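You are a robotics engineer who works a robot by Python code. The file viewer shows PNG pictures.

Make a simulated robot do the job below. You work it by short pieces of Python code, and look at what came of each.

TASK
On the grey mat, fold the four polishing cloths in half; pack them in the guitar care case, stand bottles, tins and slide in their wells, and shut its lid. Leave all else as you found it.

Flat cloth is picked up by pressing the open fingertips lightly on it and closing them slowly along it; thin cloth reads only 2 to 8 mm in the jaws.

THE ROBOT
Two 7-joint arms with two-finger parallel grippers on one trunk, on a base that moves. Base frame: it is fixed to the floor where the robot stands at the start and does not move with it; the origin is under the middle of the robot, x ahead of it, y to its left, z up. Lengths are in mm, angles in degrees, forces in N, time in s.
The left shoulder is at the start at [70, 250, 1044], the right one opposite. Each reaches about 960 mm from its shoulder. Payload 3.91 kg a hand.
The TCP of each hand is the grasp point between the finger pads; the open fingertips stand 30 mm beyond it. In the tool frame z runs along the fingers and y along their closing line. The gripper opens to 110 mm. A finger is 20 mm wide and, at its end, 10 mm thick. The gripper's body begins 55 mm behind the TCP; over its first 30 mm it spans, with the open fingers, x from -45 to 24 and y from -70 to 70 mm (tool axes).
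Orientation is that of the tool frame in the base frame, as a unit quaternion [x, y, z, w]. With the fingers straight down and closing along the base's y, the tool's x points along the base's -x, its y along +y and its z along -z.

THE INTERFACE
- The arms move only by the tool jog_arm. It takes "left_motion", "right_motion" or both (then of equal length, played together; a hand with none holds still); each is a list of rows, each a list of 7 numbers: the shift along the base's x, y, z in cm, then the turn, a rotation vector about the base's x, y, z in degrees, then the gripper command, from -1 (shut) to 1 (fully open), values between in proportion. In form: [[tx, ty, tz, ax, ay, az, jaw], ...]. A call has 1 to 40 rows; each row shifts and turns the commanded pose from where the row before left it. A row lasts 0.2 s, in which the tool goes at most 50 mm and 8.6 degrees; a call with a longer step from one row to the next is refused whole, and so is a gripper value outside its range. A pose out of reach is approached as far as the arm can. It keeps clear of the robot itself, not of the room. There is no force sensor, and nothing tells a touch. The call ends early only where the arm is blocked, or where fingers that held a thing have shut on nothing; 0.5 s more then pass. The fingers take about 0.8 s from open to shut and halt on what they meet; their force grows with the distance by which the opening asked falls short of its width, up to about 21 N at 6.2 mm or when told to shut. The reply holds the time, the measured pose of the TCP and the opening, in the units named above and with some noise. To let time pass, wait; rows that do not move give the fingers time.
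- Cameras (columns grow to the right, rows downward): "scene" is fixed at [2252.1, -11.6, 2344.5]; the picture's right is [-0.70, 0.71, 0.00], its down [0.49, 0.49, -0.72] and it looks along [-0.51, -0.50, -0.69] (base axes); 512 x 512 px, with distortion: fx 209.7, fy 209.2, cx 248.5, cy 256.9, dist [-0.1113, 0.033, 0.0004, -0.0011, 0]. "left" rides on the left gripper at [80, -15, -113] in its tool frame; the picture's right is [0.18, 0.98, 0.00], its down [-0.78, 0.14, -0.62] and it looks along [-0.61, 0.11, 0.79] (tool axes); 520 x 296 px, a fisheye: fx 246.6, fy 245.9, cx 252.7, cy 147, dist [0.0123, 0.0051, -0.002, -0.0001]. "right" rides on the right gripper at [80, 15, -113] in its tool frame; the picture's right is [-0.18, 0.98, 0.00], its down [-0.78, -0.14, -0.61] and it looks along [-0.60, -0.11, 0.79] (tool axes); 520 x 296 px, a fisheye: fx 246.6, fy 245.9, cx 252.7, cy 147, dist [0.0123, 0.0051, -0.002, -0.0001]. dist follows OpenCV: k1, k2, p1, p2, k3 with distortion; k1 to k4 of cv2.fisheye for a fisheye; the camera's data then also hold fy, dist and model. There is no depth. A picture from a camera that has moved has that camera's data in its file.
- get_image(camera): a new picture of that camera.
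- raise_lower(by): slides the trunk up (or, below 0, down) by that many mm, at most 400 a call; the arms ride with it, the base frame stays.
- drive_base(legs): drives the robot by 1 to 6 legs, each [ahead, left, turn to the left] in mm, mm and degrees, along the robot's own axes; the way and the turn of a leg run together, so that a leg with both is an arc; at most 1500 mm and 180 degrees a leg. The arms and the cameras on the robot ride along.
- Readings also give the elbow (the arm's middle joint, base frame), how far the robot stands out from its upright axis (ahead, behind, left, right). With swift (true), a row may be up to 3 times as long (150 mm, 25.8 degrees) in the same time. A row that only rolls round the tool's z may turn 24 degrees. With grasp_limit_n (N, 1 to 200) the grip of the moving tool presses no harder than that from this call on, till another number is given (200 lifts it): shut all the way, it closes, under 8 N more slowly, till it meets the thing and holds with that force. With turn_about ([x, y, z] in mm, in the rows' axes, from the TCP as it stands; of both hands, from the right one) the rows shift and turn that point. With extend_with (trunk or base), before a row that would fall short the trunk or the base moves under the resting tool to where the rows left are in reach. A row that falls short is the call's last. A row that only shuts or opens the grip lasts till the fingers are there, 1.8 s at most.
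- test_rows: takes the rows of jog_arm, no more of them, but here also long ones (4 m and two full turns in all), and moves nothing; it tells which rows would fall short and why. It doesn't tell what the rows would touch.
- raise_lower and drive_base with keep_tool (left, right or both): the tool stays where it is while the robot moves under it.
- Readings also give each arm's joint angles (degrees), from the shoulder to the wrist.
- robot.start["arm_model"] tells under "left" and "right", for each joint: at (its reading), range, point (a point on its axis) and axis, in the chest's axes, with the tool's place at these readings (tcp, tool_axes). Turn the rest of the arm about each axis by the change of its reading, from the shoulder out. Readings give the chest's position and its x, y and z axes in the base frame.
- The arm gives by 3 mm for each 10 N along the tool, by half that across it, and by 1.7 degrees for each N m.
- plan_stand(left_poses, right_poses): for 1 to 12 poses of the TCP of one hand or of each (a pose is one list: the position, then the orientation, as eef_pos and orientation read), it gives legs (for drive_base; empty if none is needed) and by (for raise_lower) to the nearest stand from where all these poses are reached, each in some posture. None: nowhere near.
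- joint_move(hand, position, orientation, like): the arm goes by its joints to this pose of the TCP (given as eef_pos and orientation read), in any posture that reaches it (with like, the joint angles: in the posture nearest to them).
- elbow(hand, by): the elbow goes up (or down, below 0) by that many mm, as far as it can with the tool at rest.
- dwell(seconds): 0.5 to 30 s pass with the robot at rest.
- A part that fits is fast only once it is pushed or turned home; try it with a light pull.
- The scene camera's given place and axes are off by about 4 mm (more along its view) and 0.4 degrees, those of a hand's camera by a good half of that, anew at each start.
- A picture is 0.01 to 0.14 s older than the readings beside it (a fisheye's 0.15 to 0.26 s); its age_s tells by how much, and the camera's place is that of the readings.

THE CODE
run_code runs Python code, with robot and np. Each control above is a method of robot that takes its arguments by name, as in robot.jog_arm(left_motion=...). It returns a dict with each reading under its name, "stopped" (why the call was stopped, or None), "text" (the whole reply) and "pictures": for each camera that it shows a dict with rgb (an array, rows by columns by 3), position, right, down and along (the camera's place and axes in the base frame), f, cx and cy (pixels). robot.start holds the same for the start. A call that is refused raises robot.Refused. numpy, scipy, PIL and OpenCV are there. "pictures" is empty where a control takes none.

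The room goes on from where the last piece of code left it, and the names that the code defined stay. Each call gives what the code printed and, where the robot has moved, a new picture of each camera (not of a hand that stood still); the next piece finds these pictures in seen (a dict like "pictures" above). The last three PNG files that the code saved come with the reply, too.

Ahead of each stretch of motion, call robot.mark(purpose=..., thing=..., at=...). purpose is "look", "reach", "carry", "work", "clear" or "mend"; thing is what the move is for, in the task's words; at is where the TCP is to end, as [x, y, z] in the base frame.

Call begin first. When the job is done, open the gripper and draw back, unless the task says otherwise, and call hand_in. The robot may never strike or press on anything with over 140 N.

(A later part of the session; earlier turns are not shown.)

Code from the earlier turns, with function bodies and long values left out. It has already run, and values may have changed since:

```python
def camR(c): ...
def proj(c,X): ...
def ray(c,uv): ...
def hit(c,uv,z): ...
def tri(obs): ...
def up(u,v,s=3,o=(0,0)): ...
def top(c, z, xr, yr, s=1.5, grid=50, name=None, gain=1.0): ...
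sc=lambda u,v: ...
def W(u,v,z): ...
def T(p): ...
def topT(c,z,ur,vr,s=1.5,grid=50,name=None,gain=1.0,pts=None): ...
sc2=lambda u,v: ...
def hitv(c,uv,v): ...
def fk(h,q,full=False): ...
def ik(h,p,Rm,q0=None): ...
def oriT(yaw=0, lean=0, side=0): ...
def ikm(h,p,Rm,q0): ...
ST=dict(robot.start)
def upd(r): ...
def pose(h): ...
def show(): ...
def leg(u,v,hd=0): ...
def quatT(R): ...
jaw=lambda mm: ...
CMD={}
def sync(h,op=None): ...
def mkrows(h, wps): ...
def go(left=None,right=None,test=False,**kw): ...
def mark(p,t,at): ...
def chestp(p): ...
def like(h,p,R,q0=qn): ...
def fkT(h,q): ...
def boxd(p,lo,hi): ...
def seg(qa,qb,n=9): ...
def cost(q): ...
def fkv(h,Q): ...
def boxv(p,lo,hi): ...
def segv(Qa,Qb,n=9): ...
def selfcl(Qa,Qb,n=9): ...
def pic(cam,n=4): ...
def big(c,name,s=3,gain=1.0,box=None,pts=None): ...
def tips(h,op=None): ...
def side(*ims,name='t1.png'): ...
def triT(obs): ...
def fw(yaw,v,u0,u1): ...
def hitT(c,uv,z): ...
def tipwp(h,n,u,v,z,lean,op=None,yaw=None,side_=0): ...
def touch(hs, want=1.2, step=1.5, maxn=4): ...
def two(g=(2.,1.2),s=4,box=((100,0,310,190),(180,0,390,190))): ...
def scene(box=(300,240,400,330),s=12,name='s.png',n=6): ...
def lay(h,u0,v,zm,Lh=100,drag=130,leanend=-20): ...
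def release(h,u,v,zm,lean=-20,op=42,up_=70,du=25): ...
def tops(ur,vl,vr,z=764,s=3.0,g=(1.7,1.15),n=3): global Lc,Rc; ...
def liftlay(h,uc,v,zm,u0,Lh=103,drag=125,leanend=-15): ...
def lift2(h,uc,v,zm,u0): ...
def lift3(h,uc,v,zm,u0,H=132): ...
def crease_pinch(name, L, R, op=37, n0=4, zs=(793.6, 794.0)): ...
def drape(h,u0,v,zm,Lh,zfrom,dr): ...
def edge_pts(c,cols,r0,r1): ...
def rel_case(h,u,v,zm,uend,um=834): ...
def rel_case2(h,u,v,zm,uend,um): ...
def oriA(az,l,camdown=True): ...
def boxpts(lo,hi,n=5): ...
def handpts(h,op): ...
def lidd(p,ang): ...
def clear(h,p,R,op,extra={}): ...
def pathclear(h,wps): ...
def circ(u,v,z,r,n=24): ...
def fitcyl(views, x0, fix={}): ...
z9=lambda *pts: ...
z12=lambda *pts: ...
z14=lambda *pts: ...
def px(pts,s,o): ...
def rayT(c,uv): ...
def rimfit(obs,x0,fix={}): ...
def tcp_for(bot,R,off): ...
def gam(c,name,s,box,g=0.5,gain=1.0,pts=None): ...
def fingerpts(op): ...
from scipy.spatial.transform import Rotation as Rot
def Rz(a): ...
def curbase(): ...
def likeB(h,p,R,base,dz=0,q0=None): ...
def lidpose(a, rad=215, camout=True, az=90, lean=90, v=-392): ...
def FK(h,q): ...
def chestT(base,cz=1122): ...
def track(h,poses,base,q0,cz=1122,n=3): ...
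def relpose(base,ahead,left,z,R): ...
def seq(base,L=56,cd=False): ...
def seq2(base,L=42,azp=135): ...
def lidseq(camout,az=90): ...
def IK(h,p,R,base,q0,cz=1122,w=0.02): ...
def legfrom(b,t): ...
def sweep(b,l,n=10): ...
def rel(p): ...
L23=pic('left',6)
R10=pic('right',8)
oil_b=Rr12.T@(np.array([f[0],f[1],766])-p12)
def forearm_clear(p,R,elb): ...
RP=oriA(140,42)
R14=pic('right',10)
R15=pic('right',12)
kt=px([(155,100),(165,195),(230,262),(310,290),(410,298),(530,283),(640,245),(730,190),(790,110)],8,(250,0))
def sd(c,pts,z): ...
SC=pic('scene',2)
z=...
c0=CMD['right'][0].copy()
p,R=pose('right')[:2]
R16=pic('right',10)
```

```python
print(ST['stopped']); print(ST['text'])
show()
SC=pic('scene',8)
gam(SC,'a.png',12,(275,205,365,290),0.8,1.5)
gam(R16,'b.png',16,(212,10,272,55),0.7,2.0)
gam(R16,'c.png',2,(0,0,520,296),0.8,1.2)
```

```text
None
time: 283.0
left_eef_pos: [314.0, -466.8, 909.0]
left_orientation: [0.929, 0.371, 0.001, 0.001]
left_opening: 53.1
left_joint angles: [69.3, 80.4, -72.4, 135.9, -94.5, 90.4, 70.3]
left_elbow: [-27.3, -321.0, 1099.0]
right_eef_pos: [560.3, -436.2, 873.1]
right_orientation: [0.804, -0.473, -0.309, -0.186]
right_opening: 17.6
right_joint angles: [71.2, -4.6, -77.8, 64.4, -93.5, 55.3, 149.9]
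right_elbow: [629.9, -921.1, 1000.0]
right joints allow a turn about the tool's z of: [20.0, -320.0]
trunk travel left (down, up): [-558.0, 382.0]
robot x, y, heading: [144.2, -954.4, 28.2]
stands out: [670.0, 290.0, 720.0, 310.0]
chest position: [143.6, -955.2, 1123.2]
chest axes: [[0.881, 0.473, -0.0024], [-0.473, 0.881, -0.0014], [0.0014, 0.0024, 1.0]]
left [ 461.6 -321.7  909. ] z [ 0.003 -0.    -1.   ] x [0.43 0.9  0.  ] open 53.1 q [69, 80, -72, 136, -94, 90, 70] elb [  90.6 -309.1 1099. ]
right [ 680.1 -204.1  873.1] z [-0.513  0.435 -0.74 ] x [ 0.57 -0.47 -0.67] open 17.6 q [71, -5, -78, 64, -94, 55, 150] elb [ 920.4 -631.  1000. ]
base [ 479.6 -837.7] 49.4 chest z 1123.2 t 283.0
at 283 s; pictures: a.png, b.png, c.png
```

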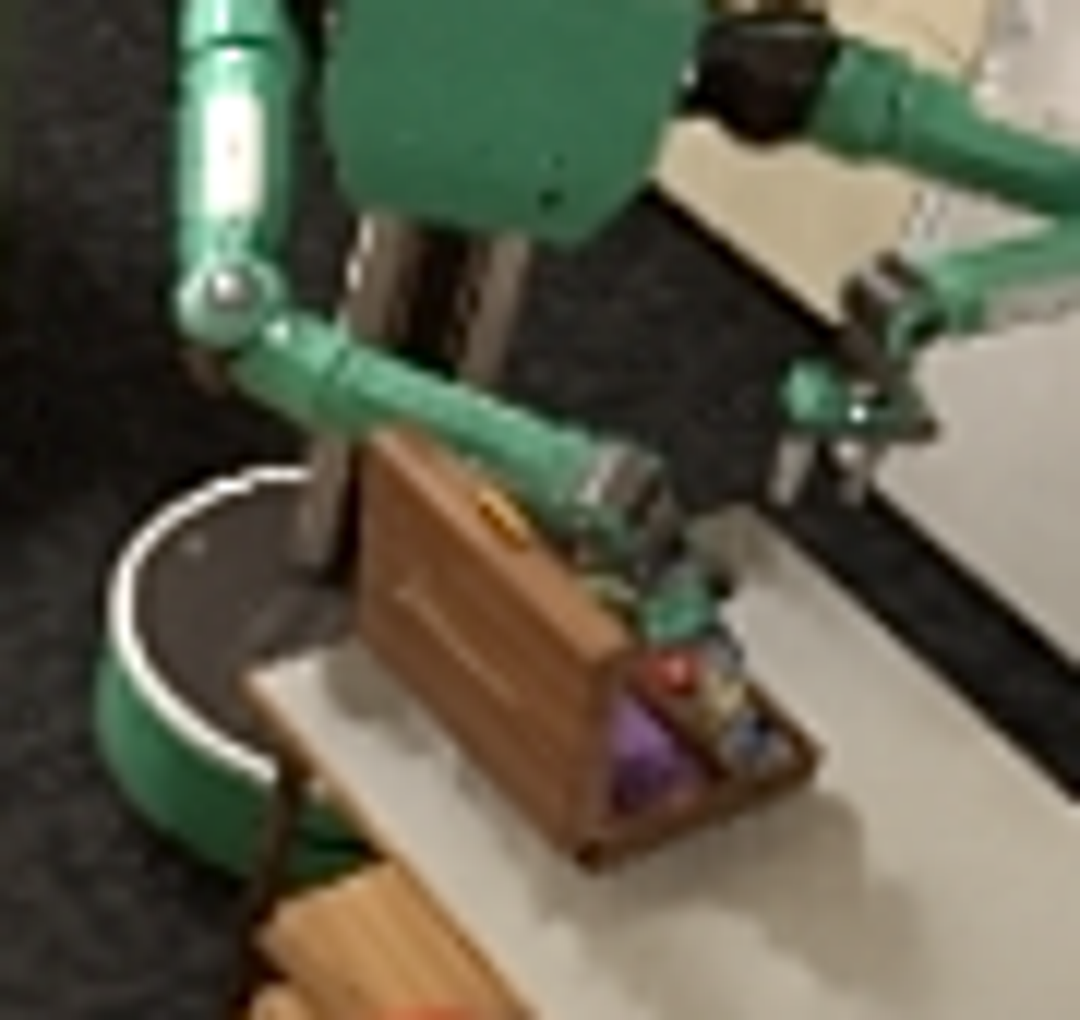

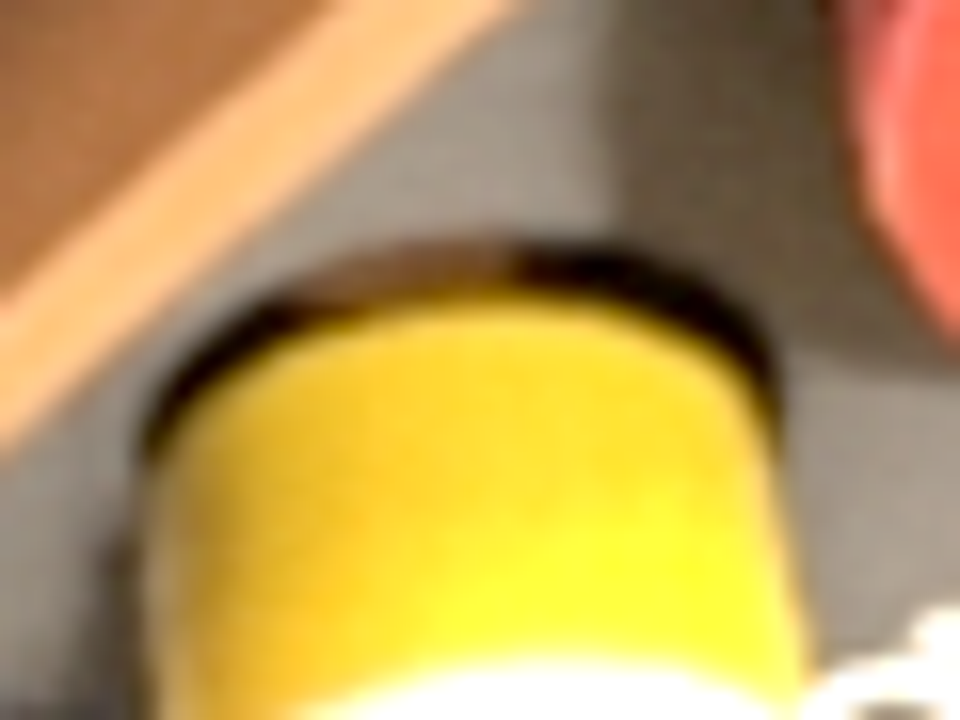

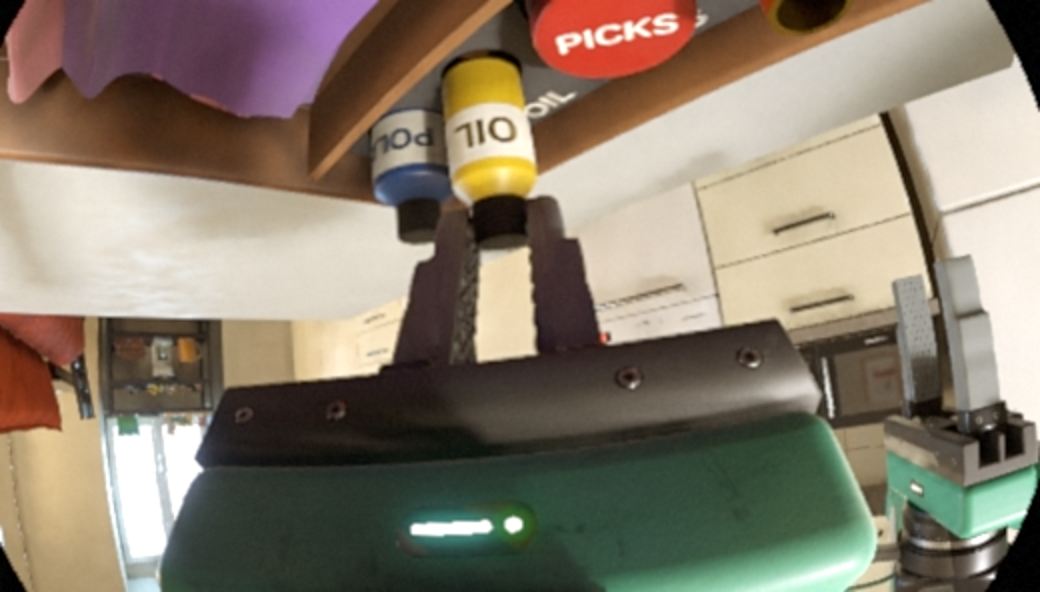

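```python
c1=CMD['right'][0].copy()
mark('mend','oil bottle',tuple(c1+np.array([2.2,-1.7,-10])))
go(right=[(1,c1+np.array([0.3,-0.2,8]),RP,0),(1,c1+np.array([2.3,-1.7,8]),RP,0),(2,c1+np.array([2.3,-1.7,2]),RP,0)])
p,R=pose('right')[:2]; print(p+R@oil_b)
R17=pic('right',10)
gam(R17,'a.png',8,(180,0,300,130),0.7,1.8)
```

```text
right err [-1.6  0.4  0.1] rot [ 0.  -0.3 -0. ] open 17.6
[ 669.76400247 -192.7134644   790.40977512]
at 284 s; pictures: scene, right, a.png
```

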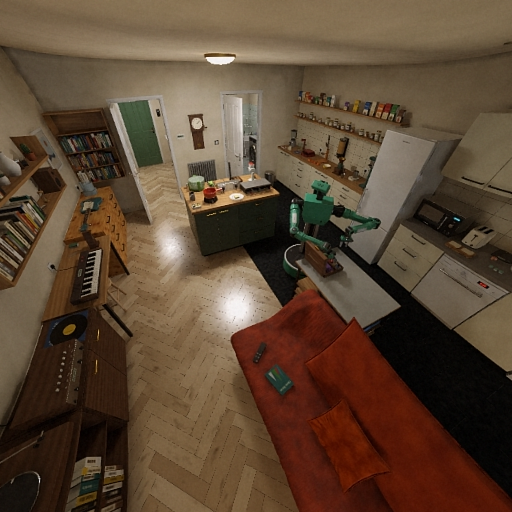

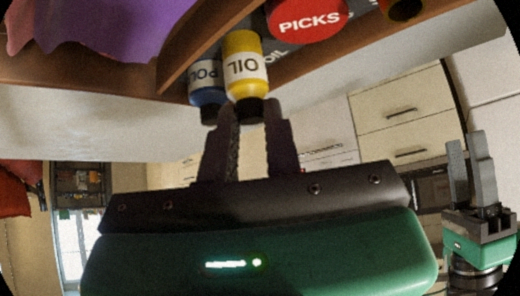

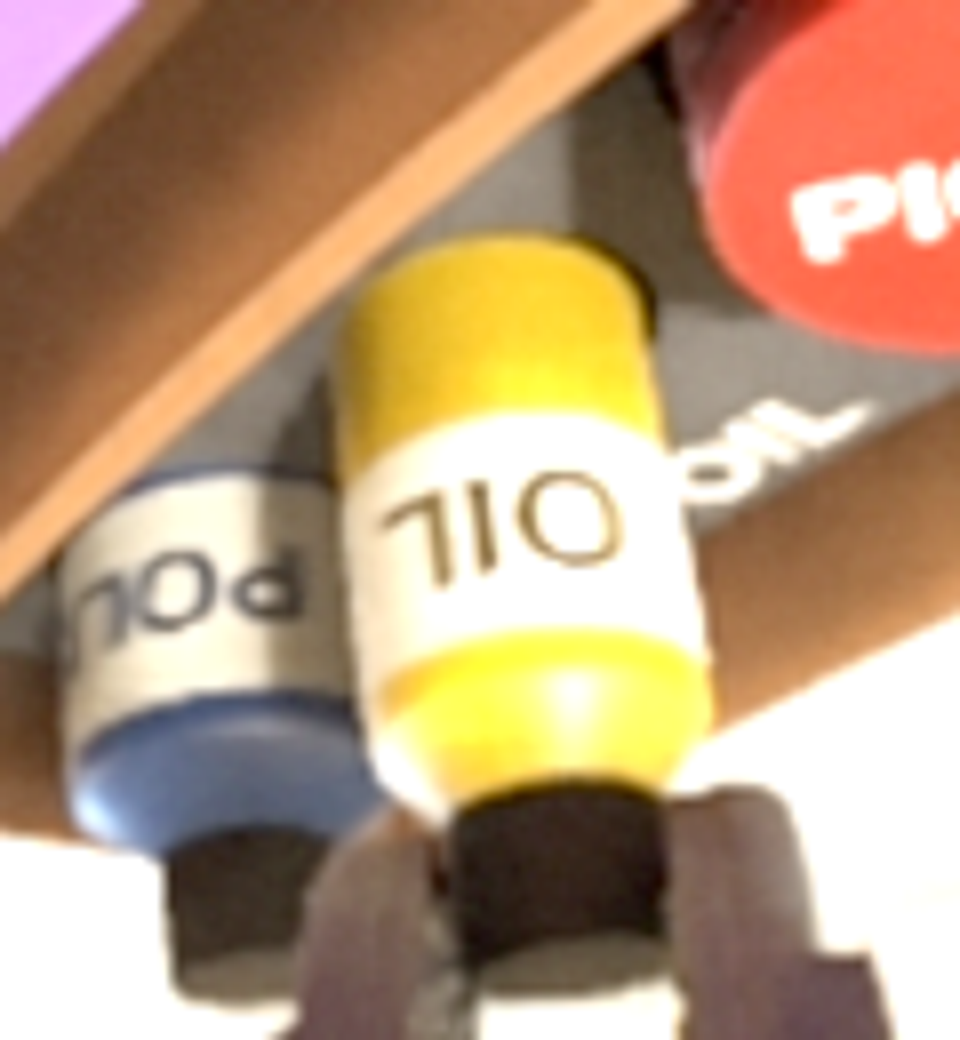

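```python
c2=CMD['right'][0].copy()
mark('carry','oil bottle',tuple(c2+np.array([-0.4,-0.5,-11.5])))
go(right=[(3,c2+np.array([-0.4,-0.5,-11.5]),RP,0)])
p,R=pose('right')[:2]; print(p+R@oil_b)
R18=pic('right',8)
gam(R18,'a.png',8,(180,0,300,130),0.7,1.8)
```

```text
right err [-0.9  0.7 -0. ] rot [ 0.  -0.3 -0. ] open 17.6
[ 670.05895461 -192.92083663  778.80977512]
at 285 s; pictures: scene, right, a.png
```

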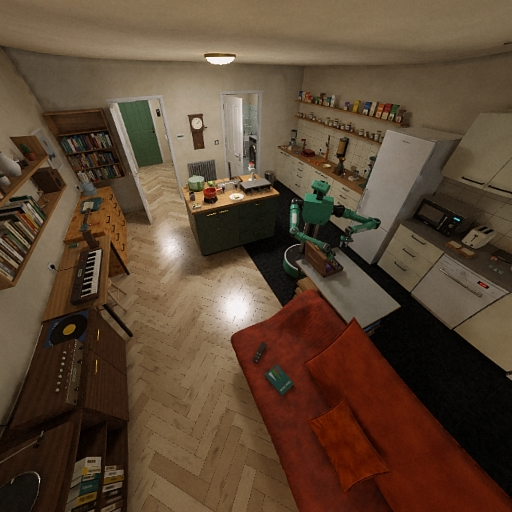

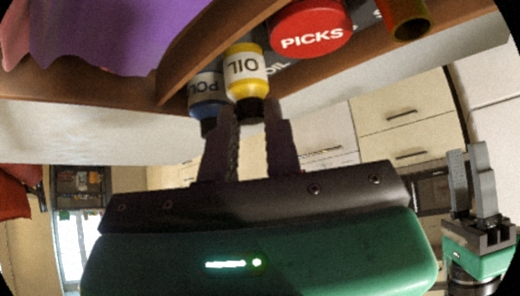

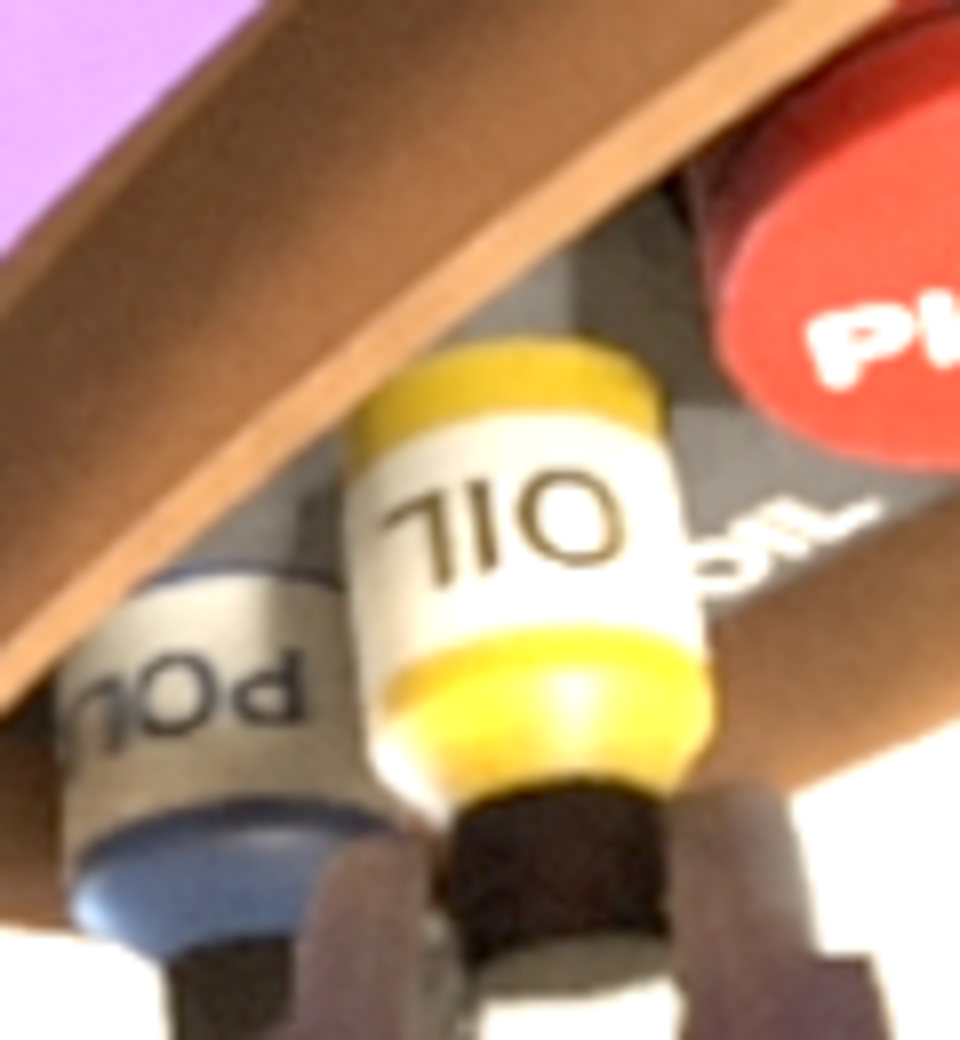

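```python
HG=np.array([870.6,0,816.])
def lidp(a,b=0,rad=233,vt=-384,tilt=0,off=19.5,hg=None):
    hg=HG if hg is None else hg
    A=np.radians(a); e=np.array([-np.cos(A),0,np.sin(A)]); n=np.array([np.sin(A),0,np.cos(A)])
    tip=hg+np.array([0,vt,0])+e*rad+n*off
    B_=np.radians(b); z=np.array([0,1.,0])*np.cos(B_)+e*np.sin(B_); x=-e*np.cos(B_)+np.array([0,1.,0])*np.sin(B_)
    R=np.column_stack([x,np.cross(z,x),z])
    if tilt: R=Rot.from_rotvec(x*np.radians(tilt)).as_matrix()@R
    return tip-R[:,2]*30,R
print(lidp(100,-35)[1].round(2), lidp(3,0,tilt=-8)[1].round(2))
p0,R0=CMD['right'][0].copy(),RP
for b0,b1 in [(-35,5),(-15,5),(-35,-15),(0,15)]:
    pg,Rg=lidp(100,b0)
    S=[('now',p0,R0),('up',p0-R0[:,2]*45,R0),('2',np.array([725,-400,960.]),oriA(135,45)),('3',np.array([850,-470,1045.]),oriA(108,(90+b0+45)/2)),('pre',pg-Rg[:,2]*40,Rg),('g',pg,Rg)]
    for a in (80,60,40,20,3): S.append((str(a),)+lidp(a,b1+(b0-b1)*(a-3)/97))
    print(b0,b1)
    for s,r in zip(S,track('right',S,curbase(),ST['right_joint angles'],n=3)): print('  ',r,forearm_clear(s[1],s[2],r[4]))
```

```text
[[-0.14 -0.98 -0.1 ]
 [-0.57 -0.    0.82]
 [-0.81  0.17 -0.56]] [[ 1.   -0.05 -0.01]
 [-0.   -0.14  0.99]
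 [-0.05 -0.99 -0.14]]
-35 5
   ('now', [71, -3, -80, 65, -92, 54, 150], 0, 20, [926, -629, 995]) 68.0
   ('up', [75, 2, -82, 71, -88, 54, 152], 0, 20, [959, -644, 1022]) 56.0
   ('2', [51, 14, -51, 112, -113, 81, 171], 0, 1, [981, -758, 889]) 138.0
   ('3', [38, -2, -13, 126, -136, 114, 172], 0, 0, [871, -735, 820]) 231.0
   ('pre', [42, -11, 1, 119, -151, 114, 172], 0, 0, [838, -680, 848]) 221.0
   ('g', [41, -11, -3, 115, -152, 108, 172], 0, 0, [834, -689, 838]) 190.0
   ('80', [35, -6, -23, 127, -164, 96, 172], 0, 0, [835, -729, 807]) 214.0
   ('60', [36, 7, -41, 131, -164, 81, 172], 35, 0, [904, -780, 811]) 264.0
   ('40', [-10, -23, -30, 129, -164, 48, 94], 59, 0, [559, -870, 761]) 303.0
   ('20', [-21, -23, -35, 123, -164, 34, 66], 30, 0, [515, -920, 776]) 311.0
   ('3', [-18, -14, -35, 116, -151, 27, 45], 0, 1, [567, -949, 751]) 296.0
-15 5
   ('now', [71, -3, -80, 65, -92, 54, 150], 0, 20, [926, -629, 995]) 68.0
   ('up', [75, 2, -82, 71, -88, 54, 152], 0, 20, [959, -644, 1022]) 56.0
   ('2', [51, 14, -51, 112, -113, 81, 171], 0, 1, [981, -758, 889]) 138.0
   ('3', [33, 1, -12, 129, -133, 102, 171], 0, 1, [872, -769, 799]) 239.0
   ('pre', [28, -8, 0, 126, -145, 89, 169], 0, 2, [803, -749, 784]) 240.0
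   ('g', [29, -10, -2, 121, -148, 85, 167], 0, 4, [794, -739, 789]) 200.0
   ('80', [23, -9, -18, 129, -161, 76, 161], 0, 3, [774, -769, 767]) 214.0
   ('60', [5, -23, -21, 131, -164, 65, 123], 19, 0, [626, -796, 761]) 253.0
   ('40', [-9, -23, -31, 129, -164, 48, 94], 19, 0, [561, -868, 761]) 287.0
   ('20', [-18, -21, -35, 123, -162, 35, 68], 9, 0, [533, -919, 766]) 301.0
   ('3', [-18, -14, -35, 116, -151, 27, 45], 0, 4, [568, -949, 750]) 296.0
-35 -15
   ('now', [71, -3, -80, 65, -92, 54, 150], 0, 20, [926, -629, 995]) 68.0
   ('up', [75, 2, -82, 71, -88, 54, 152], 0, 20, [959, -644, 1022]) 56.0
   ('2', [51, 14, -51, 112, -113, 81, 171], 0, 1, [981, -758, 889]) 138.0
   ('3', [38, -2, -13, 126, -136, 114, 172], 0, 0, [871, -735, 820]) 231.0
   ('pre', [42, -11, 1, 119, -151, 114, 172], 0, 0, [838, -680, 848]) 221.0
   ('g', [41, -11, -3, 115, -152, 108, 172], 0, 0, [834, -689, 838]) 190.0
   ('80', [37, -7, -22, 125, -164, 101, 172], 3, 0, [837, -715, 818]) 213.0
   ('60', [40, 4, -41, 129, -164, 92, 172], 40, 0, [898, -747, 826]) 264.0
   ('40', [49, 10, -60, 129, -164, 87, 172], 79, 0, [955, -745, 873]) 282.0
   ('20', [63, 10, -81, 125, -164, 85, 172], 113, 0, [982, -706, 944]) 269.0
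   ('3', [73, 3, -99, 118, -164, 87, 172], 134, 0, [965, -654, 1007]) 241.0
0 15
   ('now', [71, -3, -80, 65, -92, 54, 150], 0, 20, [926, -629, 995]) 68.0
   ('up', [75, 2, -82, 71, -88, 54, 152], 0, 20, [959, -644, 1022]) 56.0
   ('2', [51, 14, -51, 112, -113, 81, 171], 0, 1, [981, -758, 889]) 138.0
   ('3', [28, 0, -10, 130, -133, 95, 167], 0, 3, [846, -781, 782]) 243.0
   ('pre', [18, -10, 0, 127, -139, 68, 161], 0, 9, [754, -795, 753]) 244.0
   ('g', [20, -10, -3, 122, -142, 64, 161], 0, 11, [761, -778, 762]) 204.0
   ('80', [15, -8, -16, 128, -151, 56, 151], 0, 13, [749, -810, 747]) 212.0
   ('60', [9, -6, -28, 129, -159, 47, 136], 0, 5, [728, -848, 734]) 236.0
   ('40', [0, -9, -34, 127, -157, 40, 106], 0, 5, [670, -886, 729]) 258.0
   ('20', [-6, -6, -37, 122, -150, 32, 76], 0, 10, [657, -924, 727]) 269.0
   ('3', [-6, -2, -40, 116, -143, 28, 54], 0, 17, [678, -946, 724]) 265.0
at 285 s; pictures: none, as the robot has not moved
```

```python
def dirv(az,l): 
    a,l=np.radians(az),np.radians(l); return np.array([np.cos(a)*np.sin(l),np.sin(a)*np.sin(l),-np.cos(l)])
def lids(a,az=108,l=68,op=55,rad=230,eng=14,gap=0.0,hg=None,vs=-400):
    # pose with the inner (front/lower) pad on the lid's rim edge, tip 'eng' past it
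    hg=HG if hg is None else hg
    A=np.radians(a); e=np.array([-np.cos(A),0,np.sin(A)]); n=np.array([np.sin(A),0,np.cos(A)])
    z=dirv(az,l); y=n-z*(n@z); y/=np.linalg.norm(y); x=np.cross(y,z)
    ys=y.copy()
    if x@e<0: x=-x; y=-y
    edge=hg+np.array([0,vs,0])+e*rad
    return edge+ys*(op/2-gap)+z*(eng-30),np.column_stack([x,y,z])
def rollto(R,ang): return R@Rot.from_euler('z',ang,degrees=True).as_matrix()
for az,l in [(108,68),(112,62),(104,66)]:
    pg,Rg=lids(100,az,l)
    S=[('now',p0,RP),('up',p0+[0,-6,42],RP),('2',np.array([705,-370,945.]),rollto(oriA(132,48),-25)),('3',np.array([800,-480,1020.]),rollto(oriA(120,58),-100)),('pre',pg-Rg[:,2]*40,Rg),('g',pg,Rg)]
    for a in (80,60,40,20,3): S.append((str(a),)+lids(a,az,l))
    print(az,l,pg.round(),Rg.round(2).T)
    for s,r in zip(S,track('right',S,curbase(),ST['right_joint angles'],n=3)): print('  ',r,forearm_clear(s[1],s[2],r[4]))
```

```text
108 68 [ 941. -409. 1041.] [[ 0.16  0.43  0.89]
 [ 0.95  0.2  -0.26]
 [-0.29  0.88 -0.37]]
   ('now', [71, -3, -80, 65, -92, 54, 150], 0, 20, [926, -629, 995]) 68.0
   ('up', [76, -2, -83, 69, -88, 53, 153], 0, 19, [942, -627, 1032]) 70.0
   ('2', [63, 18, -68, 109, -111, 61, 155], 0, 14, [1021, -748, 956]) 136.0
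   ('3', [70, 44, -68, 130, -109, 48, 94], 0, 14, [1100, -903, 1027]) 229.0
   ('pre', [73, 54, -68, 116, -98, 33, 19], 0, 18, [1108, -961, 1057]) 228.0
   ('g', [72, 48, -70, 112, -103, 33, 21], 0, 29, [1106, -924, 1046]) 188.0
   ('80', [74, 42, -71, 120, -121, 38, 23], 0, 24, [1102, -884, 1044]) 181.0
   ('60', [72, 35, -74, 125, -138, 44, 18], 0, 19, [1086, -833, 1026]) 191.0
   ('40', [60, 25, -72, 126, -151, 53, -3], 0, 13, [1041, -794, 946]) 221.0
   ('20', [43, 17, -68, 124, -162, 57, -35], 0, 2, [963, -803, 843]) 246.0
   ('3', [10, 2, -48, 120, -164, 58, -91], 0, 0, [769, -876, 732]) 256.0
112 62 [ 941. -407. 1042.] [[ 0.15  0.54  0.83]
 [ 0.93  0.21 -0.3 ]
 [-0.33  0.82 -0.47]]
   ('now', [71, -3, -80, 65, -92, 54, 150], 0, 20, [926, -629, 995]) 68.0
   ('up', [76, -2, -83, 69, -88, 53, 153], 0, 19, [942, -627, 1032]) 70.0
   ('2', [63, 18, -68, 109, -111, 61, 155], 0, 14, [1021, -748, 956]) 136.0
   ('3', [70, 44, -68, 130, -109, 48, 94], 0, 14, [1100, -903, 1027]) 229.0
   ('pre', [73, 51, -64, 112, -90, 44, 14], 0, 19, [1108, -942, 1053]) 224.0
   ('g', [72, 46, -66, 109, -95, 42, 16], 0, 33, [1104, -909, 1043]) 185.0
   ('80', [75, 41, -69, 117, -109, 44, 16], 0, 27, [1100, -872, 1048]) 175.0
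   ('60', [75, 34, -74, 122, -125, 46, 12], 0, 22, [1087, -825, 1042]) 178.0
   ('40', [73, 26, -80, 124, -141, 49, 1], 0, 20, [1064, -781, 1017]) 205.0
   ('20', [60, 20, -80, 123, -153, 53, -24], 0, 11, [1021, -767, 936]) 227.0
   ('3', [43, 17, -75, 119, -161, 53, -55], 0, 3, [962, -802, 842]) 241.0
104 66 [ 941. -411. 1043.] [[ 0.16  0.44  0.88]
 [ 0.96  0.13 -0.24]
 [-0.22  0.89 -0.41]]
   ('now', [71, -3, -80, 65, -92, 54, 150], 0, 20, [926, -629, 995]) 68.0
   ('up', [76, -2, -83, 69, -88, 53, 153], 0, 19, [942, -627, 1032]) 70.0
   ('2', [63, 18, -68, 109, -111, 61, 155], 0, 14, [1021, -748, 956]) 136.0
   ('3', [70, 44, -68, 130, -109, 48, 94], 0, 14, [1100, -903, 1027]) 229.0
   ('pre', [76, 54, -71, 118, -106, 35, 29], 0, 17, [1110, -959, 1070]) 231.0
   ('g', [75, 48, -72, 114, -111, 35, 31], 0, 27, [1108, -922, 1058]) 191.0
   ('80', [77, 42, -74, 121, -127, 41, 31], 0, 23, [1104, -879, 1059]) 186.0
   ('60', [75, 34, -76, 126, -141, 49, 24], 0, 18, [1087, -824, 1039]) 199.0
   ('40', [65, 24, -76, 127, -154, 58, 5], 0, 10, [1046, -781, 970]) 229.0
   ('20', [34, 11, -60, 125, -164, 65, -43], 2, 0, [909, -808, 801]) 257.0
   ('3', [2, -8, -40, 120, -164, 63, -104], 12, 0, [681, -879, 729]) 267.0
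at 285 s; pictures: none, as the robot has not moved
```

```python
def azl(a): return np.interp(a,[0,20,40,60,80,100],[124,122,118,114,110,108]),np.interp(a,[0,20,40,60,80,100],[75,76,77,76,73,70])
def lidq(a,**k): return lids(a,*azl(a),**k)
pg,Rg=lidq(100)
preL=pg-Rg[:,2]*45
S=[('now',p0,RP),('up',p0+[0,-6,42],RP),('2',np.array([712,-365,945.]),rollto(oriA(132,48),-32)),('3',np.array([830,-485,1020.]),rollto(oriA(118,60),-120)),('pre',preL,Rg),('g',pg,Rg)]
for a in (80,60,40,20,3): S.append((str(a),)+lidq(a))
for s,r in zip(S,track('right',S,curbase(),ST['right_joint angles'],n=3)): print('  ',r,forearm_clear(s[1],s[2],r[4]),s[1].round())
for i in range(1,6): print(np.degrees(Rot.from_matrix(S[i][2]@S[i-1][2].T).magnitude()).round(), np.linalg.norm(S[i][1]-S[i-1][1]).round())
wt=[(2,S[1][1],RP,30),(5,S[2][1],S[2][2],40),(12,S[3][1],S[3][2],60),(8,preL,Rg,66)]
go(right=wt+[(1,pg,Rg,66)]+[(2,s[1],s[2],55) for s in S[6:]],test=True)
print(pathclear('right',wt))
```

```text
('now', [71, -3, -80, 65, -92, 54, 150], 0, 20, [926, -629, 995]) 68.0 [ 683. -206.  857.]
   ('up', [76, -2, -83, 69, -88, 53, 153], 0, 19, [942, -627, 1032]) 70.0 [ 683. -212.  899.]
   ('2', [70, 20, -75, 108, -107, 54, 149], 0, 18, [1040, -748, 998]) 128.0 [ 712. -365.  945.]
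   ('3', [78, 51, -78, 129, -106, 37, 74], 0, 15, [1111, -937, 1074]) 236.0 [ 830. -485. 1020.]
   ('pre', [81, 56, -79, 117, -96, 25, 19], 0, 18, [1112, -973, 1089]) 234.0 [ 954. -449. 1056.]
   ('g', [80, 50, -80, 112, -102, 25, 24], 0, 29, [1111, -929, 1078]) 189.0 [ 941. -409. 1041.]
   ('80', [77, 44, -78, 119, -124, 27, 25], 0, 25, [1106, -895, 1062]) 180.0 [ 861. -404. 1049.]
   ('60', [70, 37, -75, 123, -139, 30, 11], 0, 21, [1089, -853, 1015]) 180.0 [ 783. -401. 1031.]
   ('40', [54, 28, -68, 124, -144, 36, -22], 0, 20, [1037, -828, 918]) 196.0 [ 715. -401.  988.]
   ('20', [41, 21, -65, 121, -143, 37, -59], 0, 20, [977, -835, 841]) 207.0 [ 667. -403.  924.]
   ('3', [30, 19, -63, 116, -141, 35, -89], 0, 22, [930, -862, 796]) 210.0 [ 647. -406.  859.]
0.0 42.0
28.0 162.0
81.0 184.0
42.0 134.0
0.0 45.0
{'right_motion': (38, np.float64(4.5), np.float64(12.3))}
every row is in reach
[ 11  37 846]
at 285 s; pictures: scene
```

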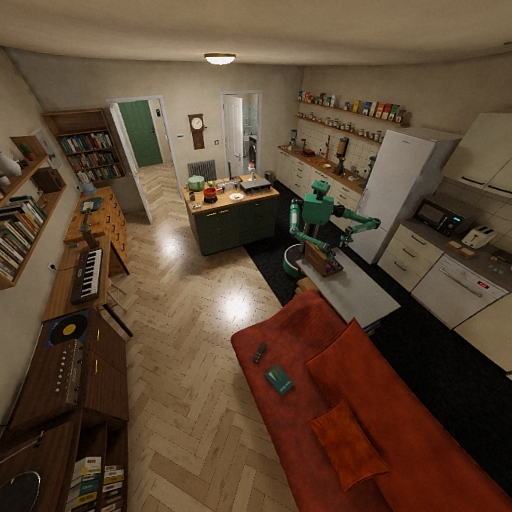

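```python
go(right=wt,test=True)
for w_ in wt: print(clear('right',np.array(w_[1]),w_[2],w_[3]))
mark('clear','oil bottle',tuple(S[2][1]))
go(right=[(1,None,None,30)])
R19=pic('right',4)
go(right=wt[:2])
show()
R20=pic('right',8)
gam(R19,'a.png',6,(180,0,300,130),0.7,1.8)
gam(R20,'b.png',3,(0,0,420,230),0.7,1.4)
```

```text
{'right_motion': (27, np.float64(4.2), np.float64(6.8))}
every row is in reach
{'tip': (180, 61, 870), 'finger': (148, 77, 886), 'body': (92, 115, 924), 'cam': (69, 90, 899), 'wrist': (59, 162, 971)}
{'tip': (165, 97, 906), 'finger': (136, 109, 918), 'body': (83, 142, 944), 'cam': (51, 131, 926), 'wrist': (72, 198, 992)}
{'tip': (80, 177, 970), 'finger': (88, 191, 976), 'body': (119, 238, 985), 'cam': (100, 286, 1053), 'wrist': (166, 317, 1037)}
{'tip': (11, 243, 1025), 'finger': (32, 254, 1031), 'body': (93, 271, 1019), 'cam': (134, 355, 1110), 'wrist': (173, 338, 1053)}
right err [-0.6  0.3  0.3] rot [-0.1 -0.3  0.1] open 29.8
right err [-0.5 -0.1  1.2] rot [ 0.1 -0.1 -0.3] open 39.7
left [ 461.5 -320.7  908.5] z [ 0.001 -0.001 -1.   ] x [ 0.43  0.9  -0.  ] open 53.1 q [69, 80, -72, 136, -94, 90, 70] elb [  89.8 -309.3 1098.9]
right [ 711.5 -365.1  946.2] z [-0.492  0.557 -0.669] x [ 0.77 -0.07 -0.63] open 39.7 q [73, 20, -78, 108, -106, 52, 151] elb [1042.9 -750.6 1015. ]
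base [ 479.6 -837.7] 49.4 chest z 1123.0 t 287.7
at 288 s; pictures: scene, right, a.png, b.png
```

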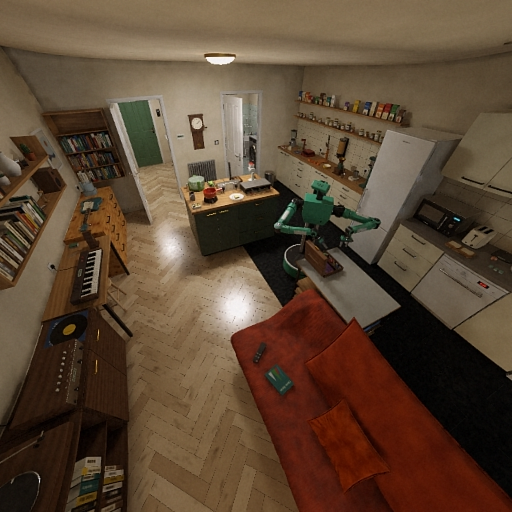

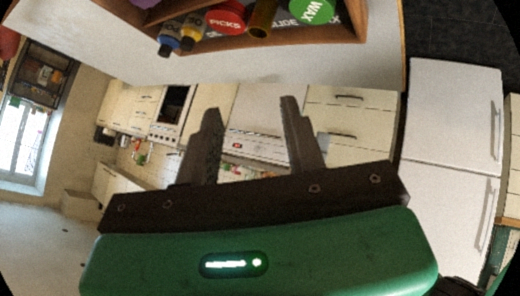

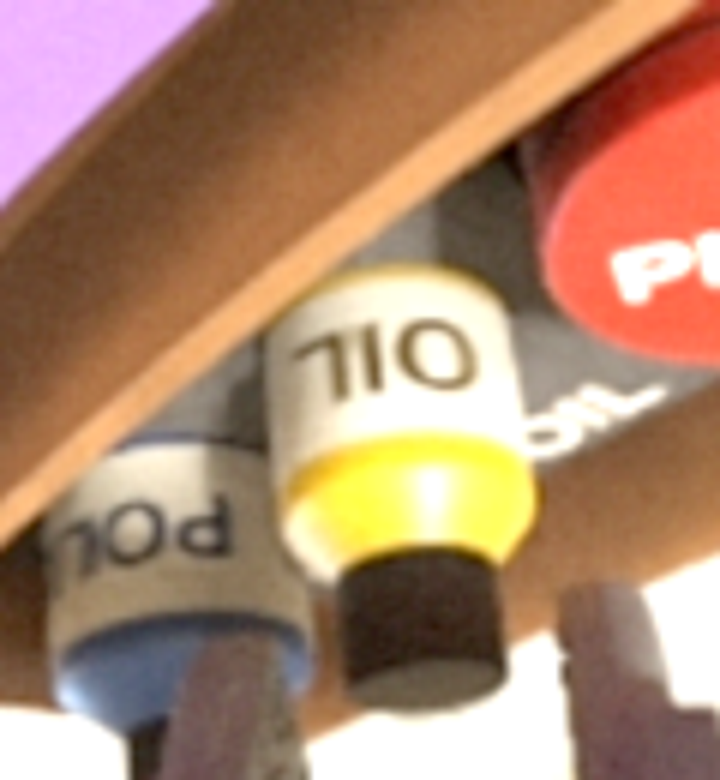

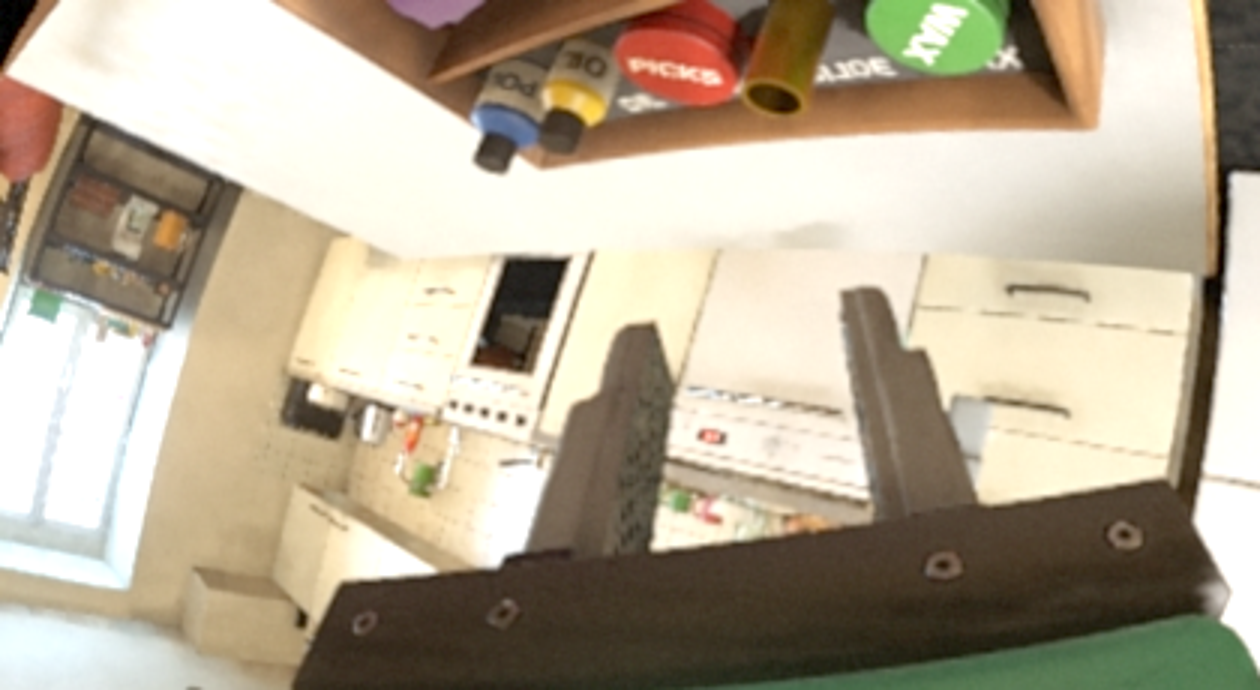

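```python
mark('reach','case lid',tuple(pg))
go(right=[(11,S[3][1],S[3][2],60),(7,preL,Rg,66)])
show()
R21=pic('right',8)
def lidpts(a,hg=None,vs=-400,L=256,D=39):
    hg=HG if hg is None else hg
    A=np.radians(a); e=np.array([-np.cos(A),0,np.sin(A)]); n=np.array([np.sin(A),0,np.cos(A)])
    return [hg+[0,v,0]+e*r+n*d for v in (vs,-108) for r in (0,128,200,L) for d in (0,D)]
gam(R21,'a.png',3,(60,0,460,220),0.7,1.3,pts=lidpts(100))
```

```text
right err [-0.3  0.5  0.6] rot [-0.1 -0.   0.2] open 66.6
left [ 462.1 -321.3  908.8] z [ 0.  0. -1.] x [0.43 0.9  0.  ] open 53.1 q [70, 80, -72, 136, -94, 91, 70] elb [  89.9 -309.4 1097. ]
right [ 953.9 -448.3 1056.9] z [-0.293  0.892 -0.343] x [0.16 0.4  0.9 ] open 66.6 q [89, 56, -88, 116, -94, 21, 20] elb [1114.4 -976.2 1116. ]
base [ 479.6 -837.7] 49.4 chest z 1121.0 t 292.5
at 293 s; pictures: scene, right, a.png
```

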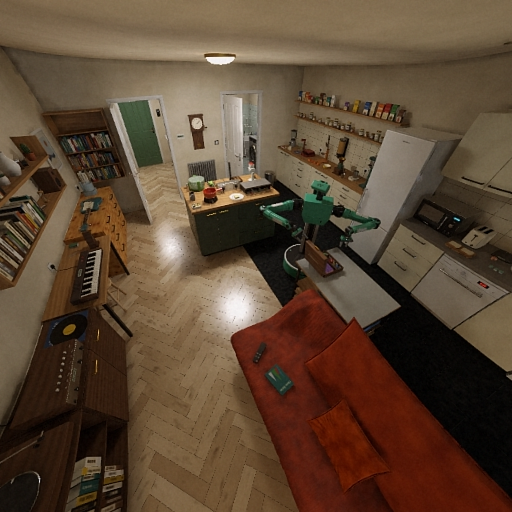

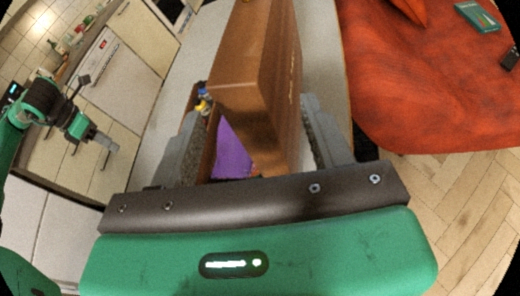

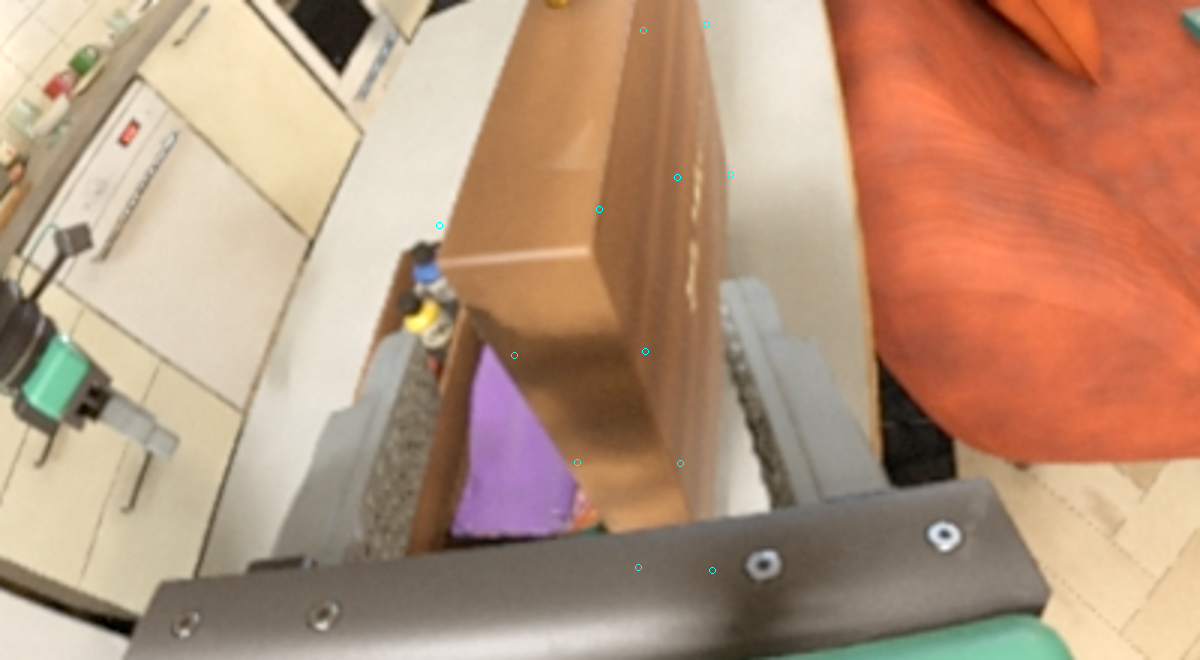

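```python
gam(R21,'a.png',7,(180,0,330,180),0.8,1.2)
o=(60,0)
A_,B_=px([(438,263),(592,250)],3,o)
for v in (-396,-400,-404,-408):
    a,b=hitv(R21,A_,v),hitv(R21,B_,v); print(v,a,b,np.linalg.norm(a-b).round(1),[hitv(R21,q,v) for q in px([(607,530),(692,520)],3,o)])
print(T(R21['position']))
```

```text
-396 [ 903.  -396.  1052.5] [ 944.  -396.  1045.3] 41.6 [array([ 870.8, -396. ,  861.6]), array([ 915.8, -396. ,  870.6])]
-400 [ 906.7 -400.  1056.3] [ 946.3 -400.  1049.3] 40.2 [array([ 875.6, -400. ,  871.8]), array([ 919.1, -400. ,  880.5])]
-404 [ 910.5 -404.  1060. ] [ 948.7 -404.  1053.3] 38.8 [array([ 880.4, -404. ,  882. ]), array([ 922.4, -404. ,  890.4])]
-408 [ 914.2 -408.  1063.8] [ 951.  -408.  1057.3] 37.4 [array([ 885.2, -408. ,  892.2]), array([ 925.7, -408. ,  900.3])]
[1012.9 -514.3 1163.5]
at 293 s; pictures: a.png
```

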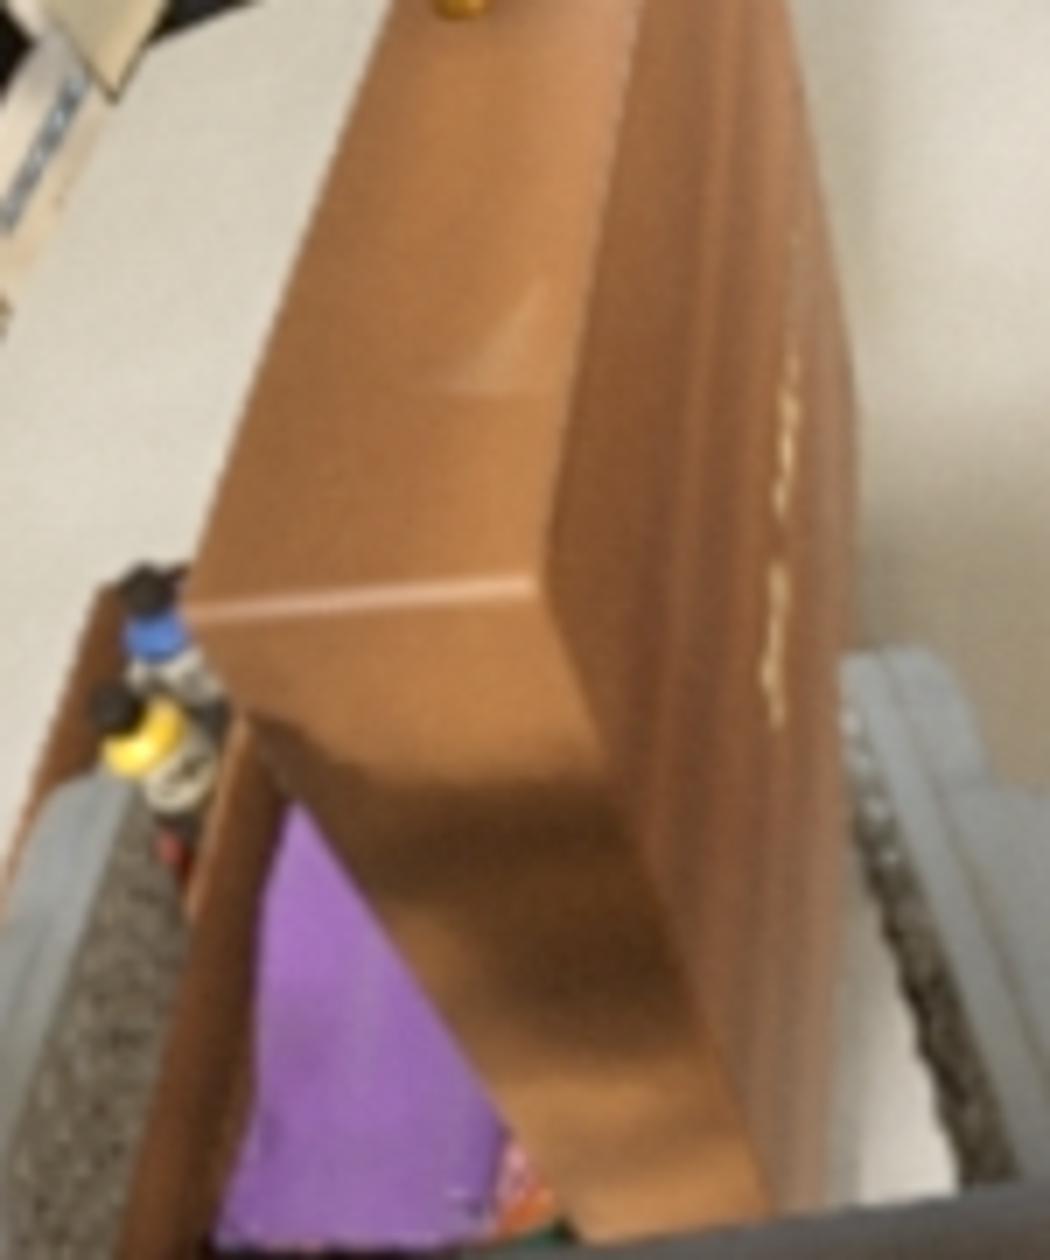

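```python
HG=np.array([865.5,0,810.5])
KW=dict(op=57,rad=225,vs=-401,eng=15)
pg,Rg=lidq(100,gap=5,**KW); print(pg, CMD['right'][0]-pg)
go(right=[(1,pg-Rg[:,2]*24,Rg,62),(2,pg,Rg,57)])
R22=pic('right',4); L24=pic('left',6)
mark('work','case lid',tuple(lidq(3,**KW)[0]))
go(right=[(1,)+lidq(a,gap=5,**KW)+(57,) for a in (98,95,92,88)])
R23=pic('right',4); L25=pic('left',6)
gam(R22,'a.png',3,(100,0,420,200),0.7,1.3,pts=lidpts(100,vs=-401,L=251,D=40))
gam(R23,'b.png',3,(100,0,420,200),0.7,1.3,pts=lidpts(90,vs=-401,L=251,D=40))
from PIL import Image
side(Image.fromarray(np.clip(np.asarray(L24['rgb'],float)[0:130,370:520]*1.6,0,255).astype('uint8')).resize((600,520),Image.BICUBIC),Image.fromarray(np.clip(np.asarray(L25['rgb'],float)[0:130,370:520]*1.6,0,255).astype('uint8')).resize((600,520),Image.BICUBIC),name='c.png')
```

```text
[ 931.10004429 -409.51986072 1031.15260953] [ 23.09997737 -39.27863616  25.12557182]
right err [-0.7  0.9  0.3] rot [-0.2  0.1  0.2] open 56.6
right err [-0.7 -0.1  0.9] rot [-0.   0.  -0.2] open 57.0
at 295 s; pictures: scene, right, a.png, b.png, c.png
```

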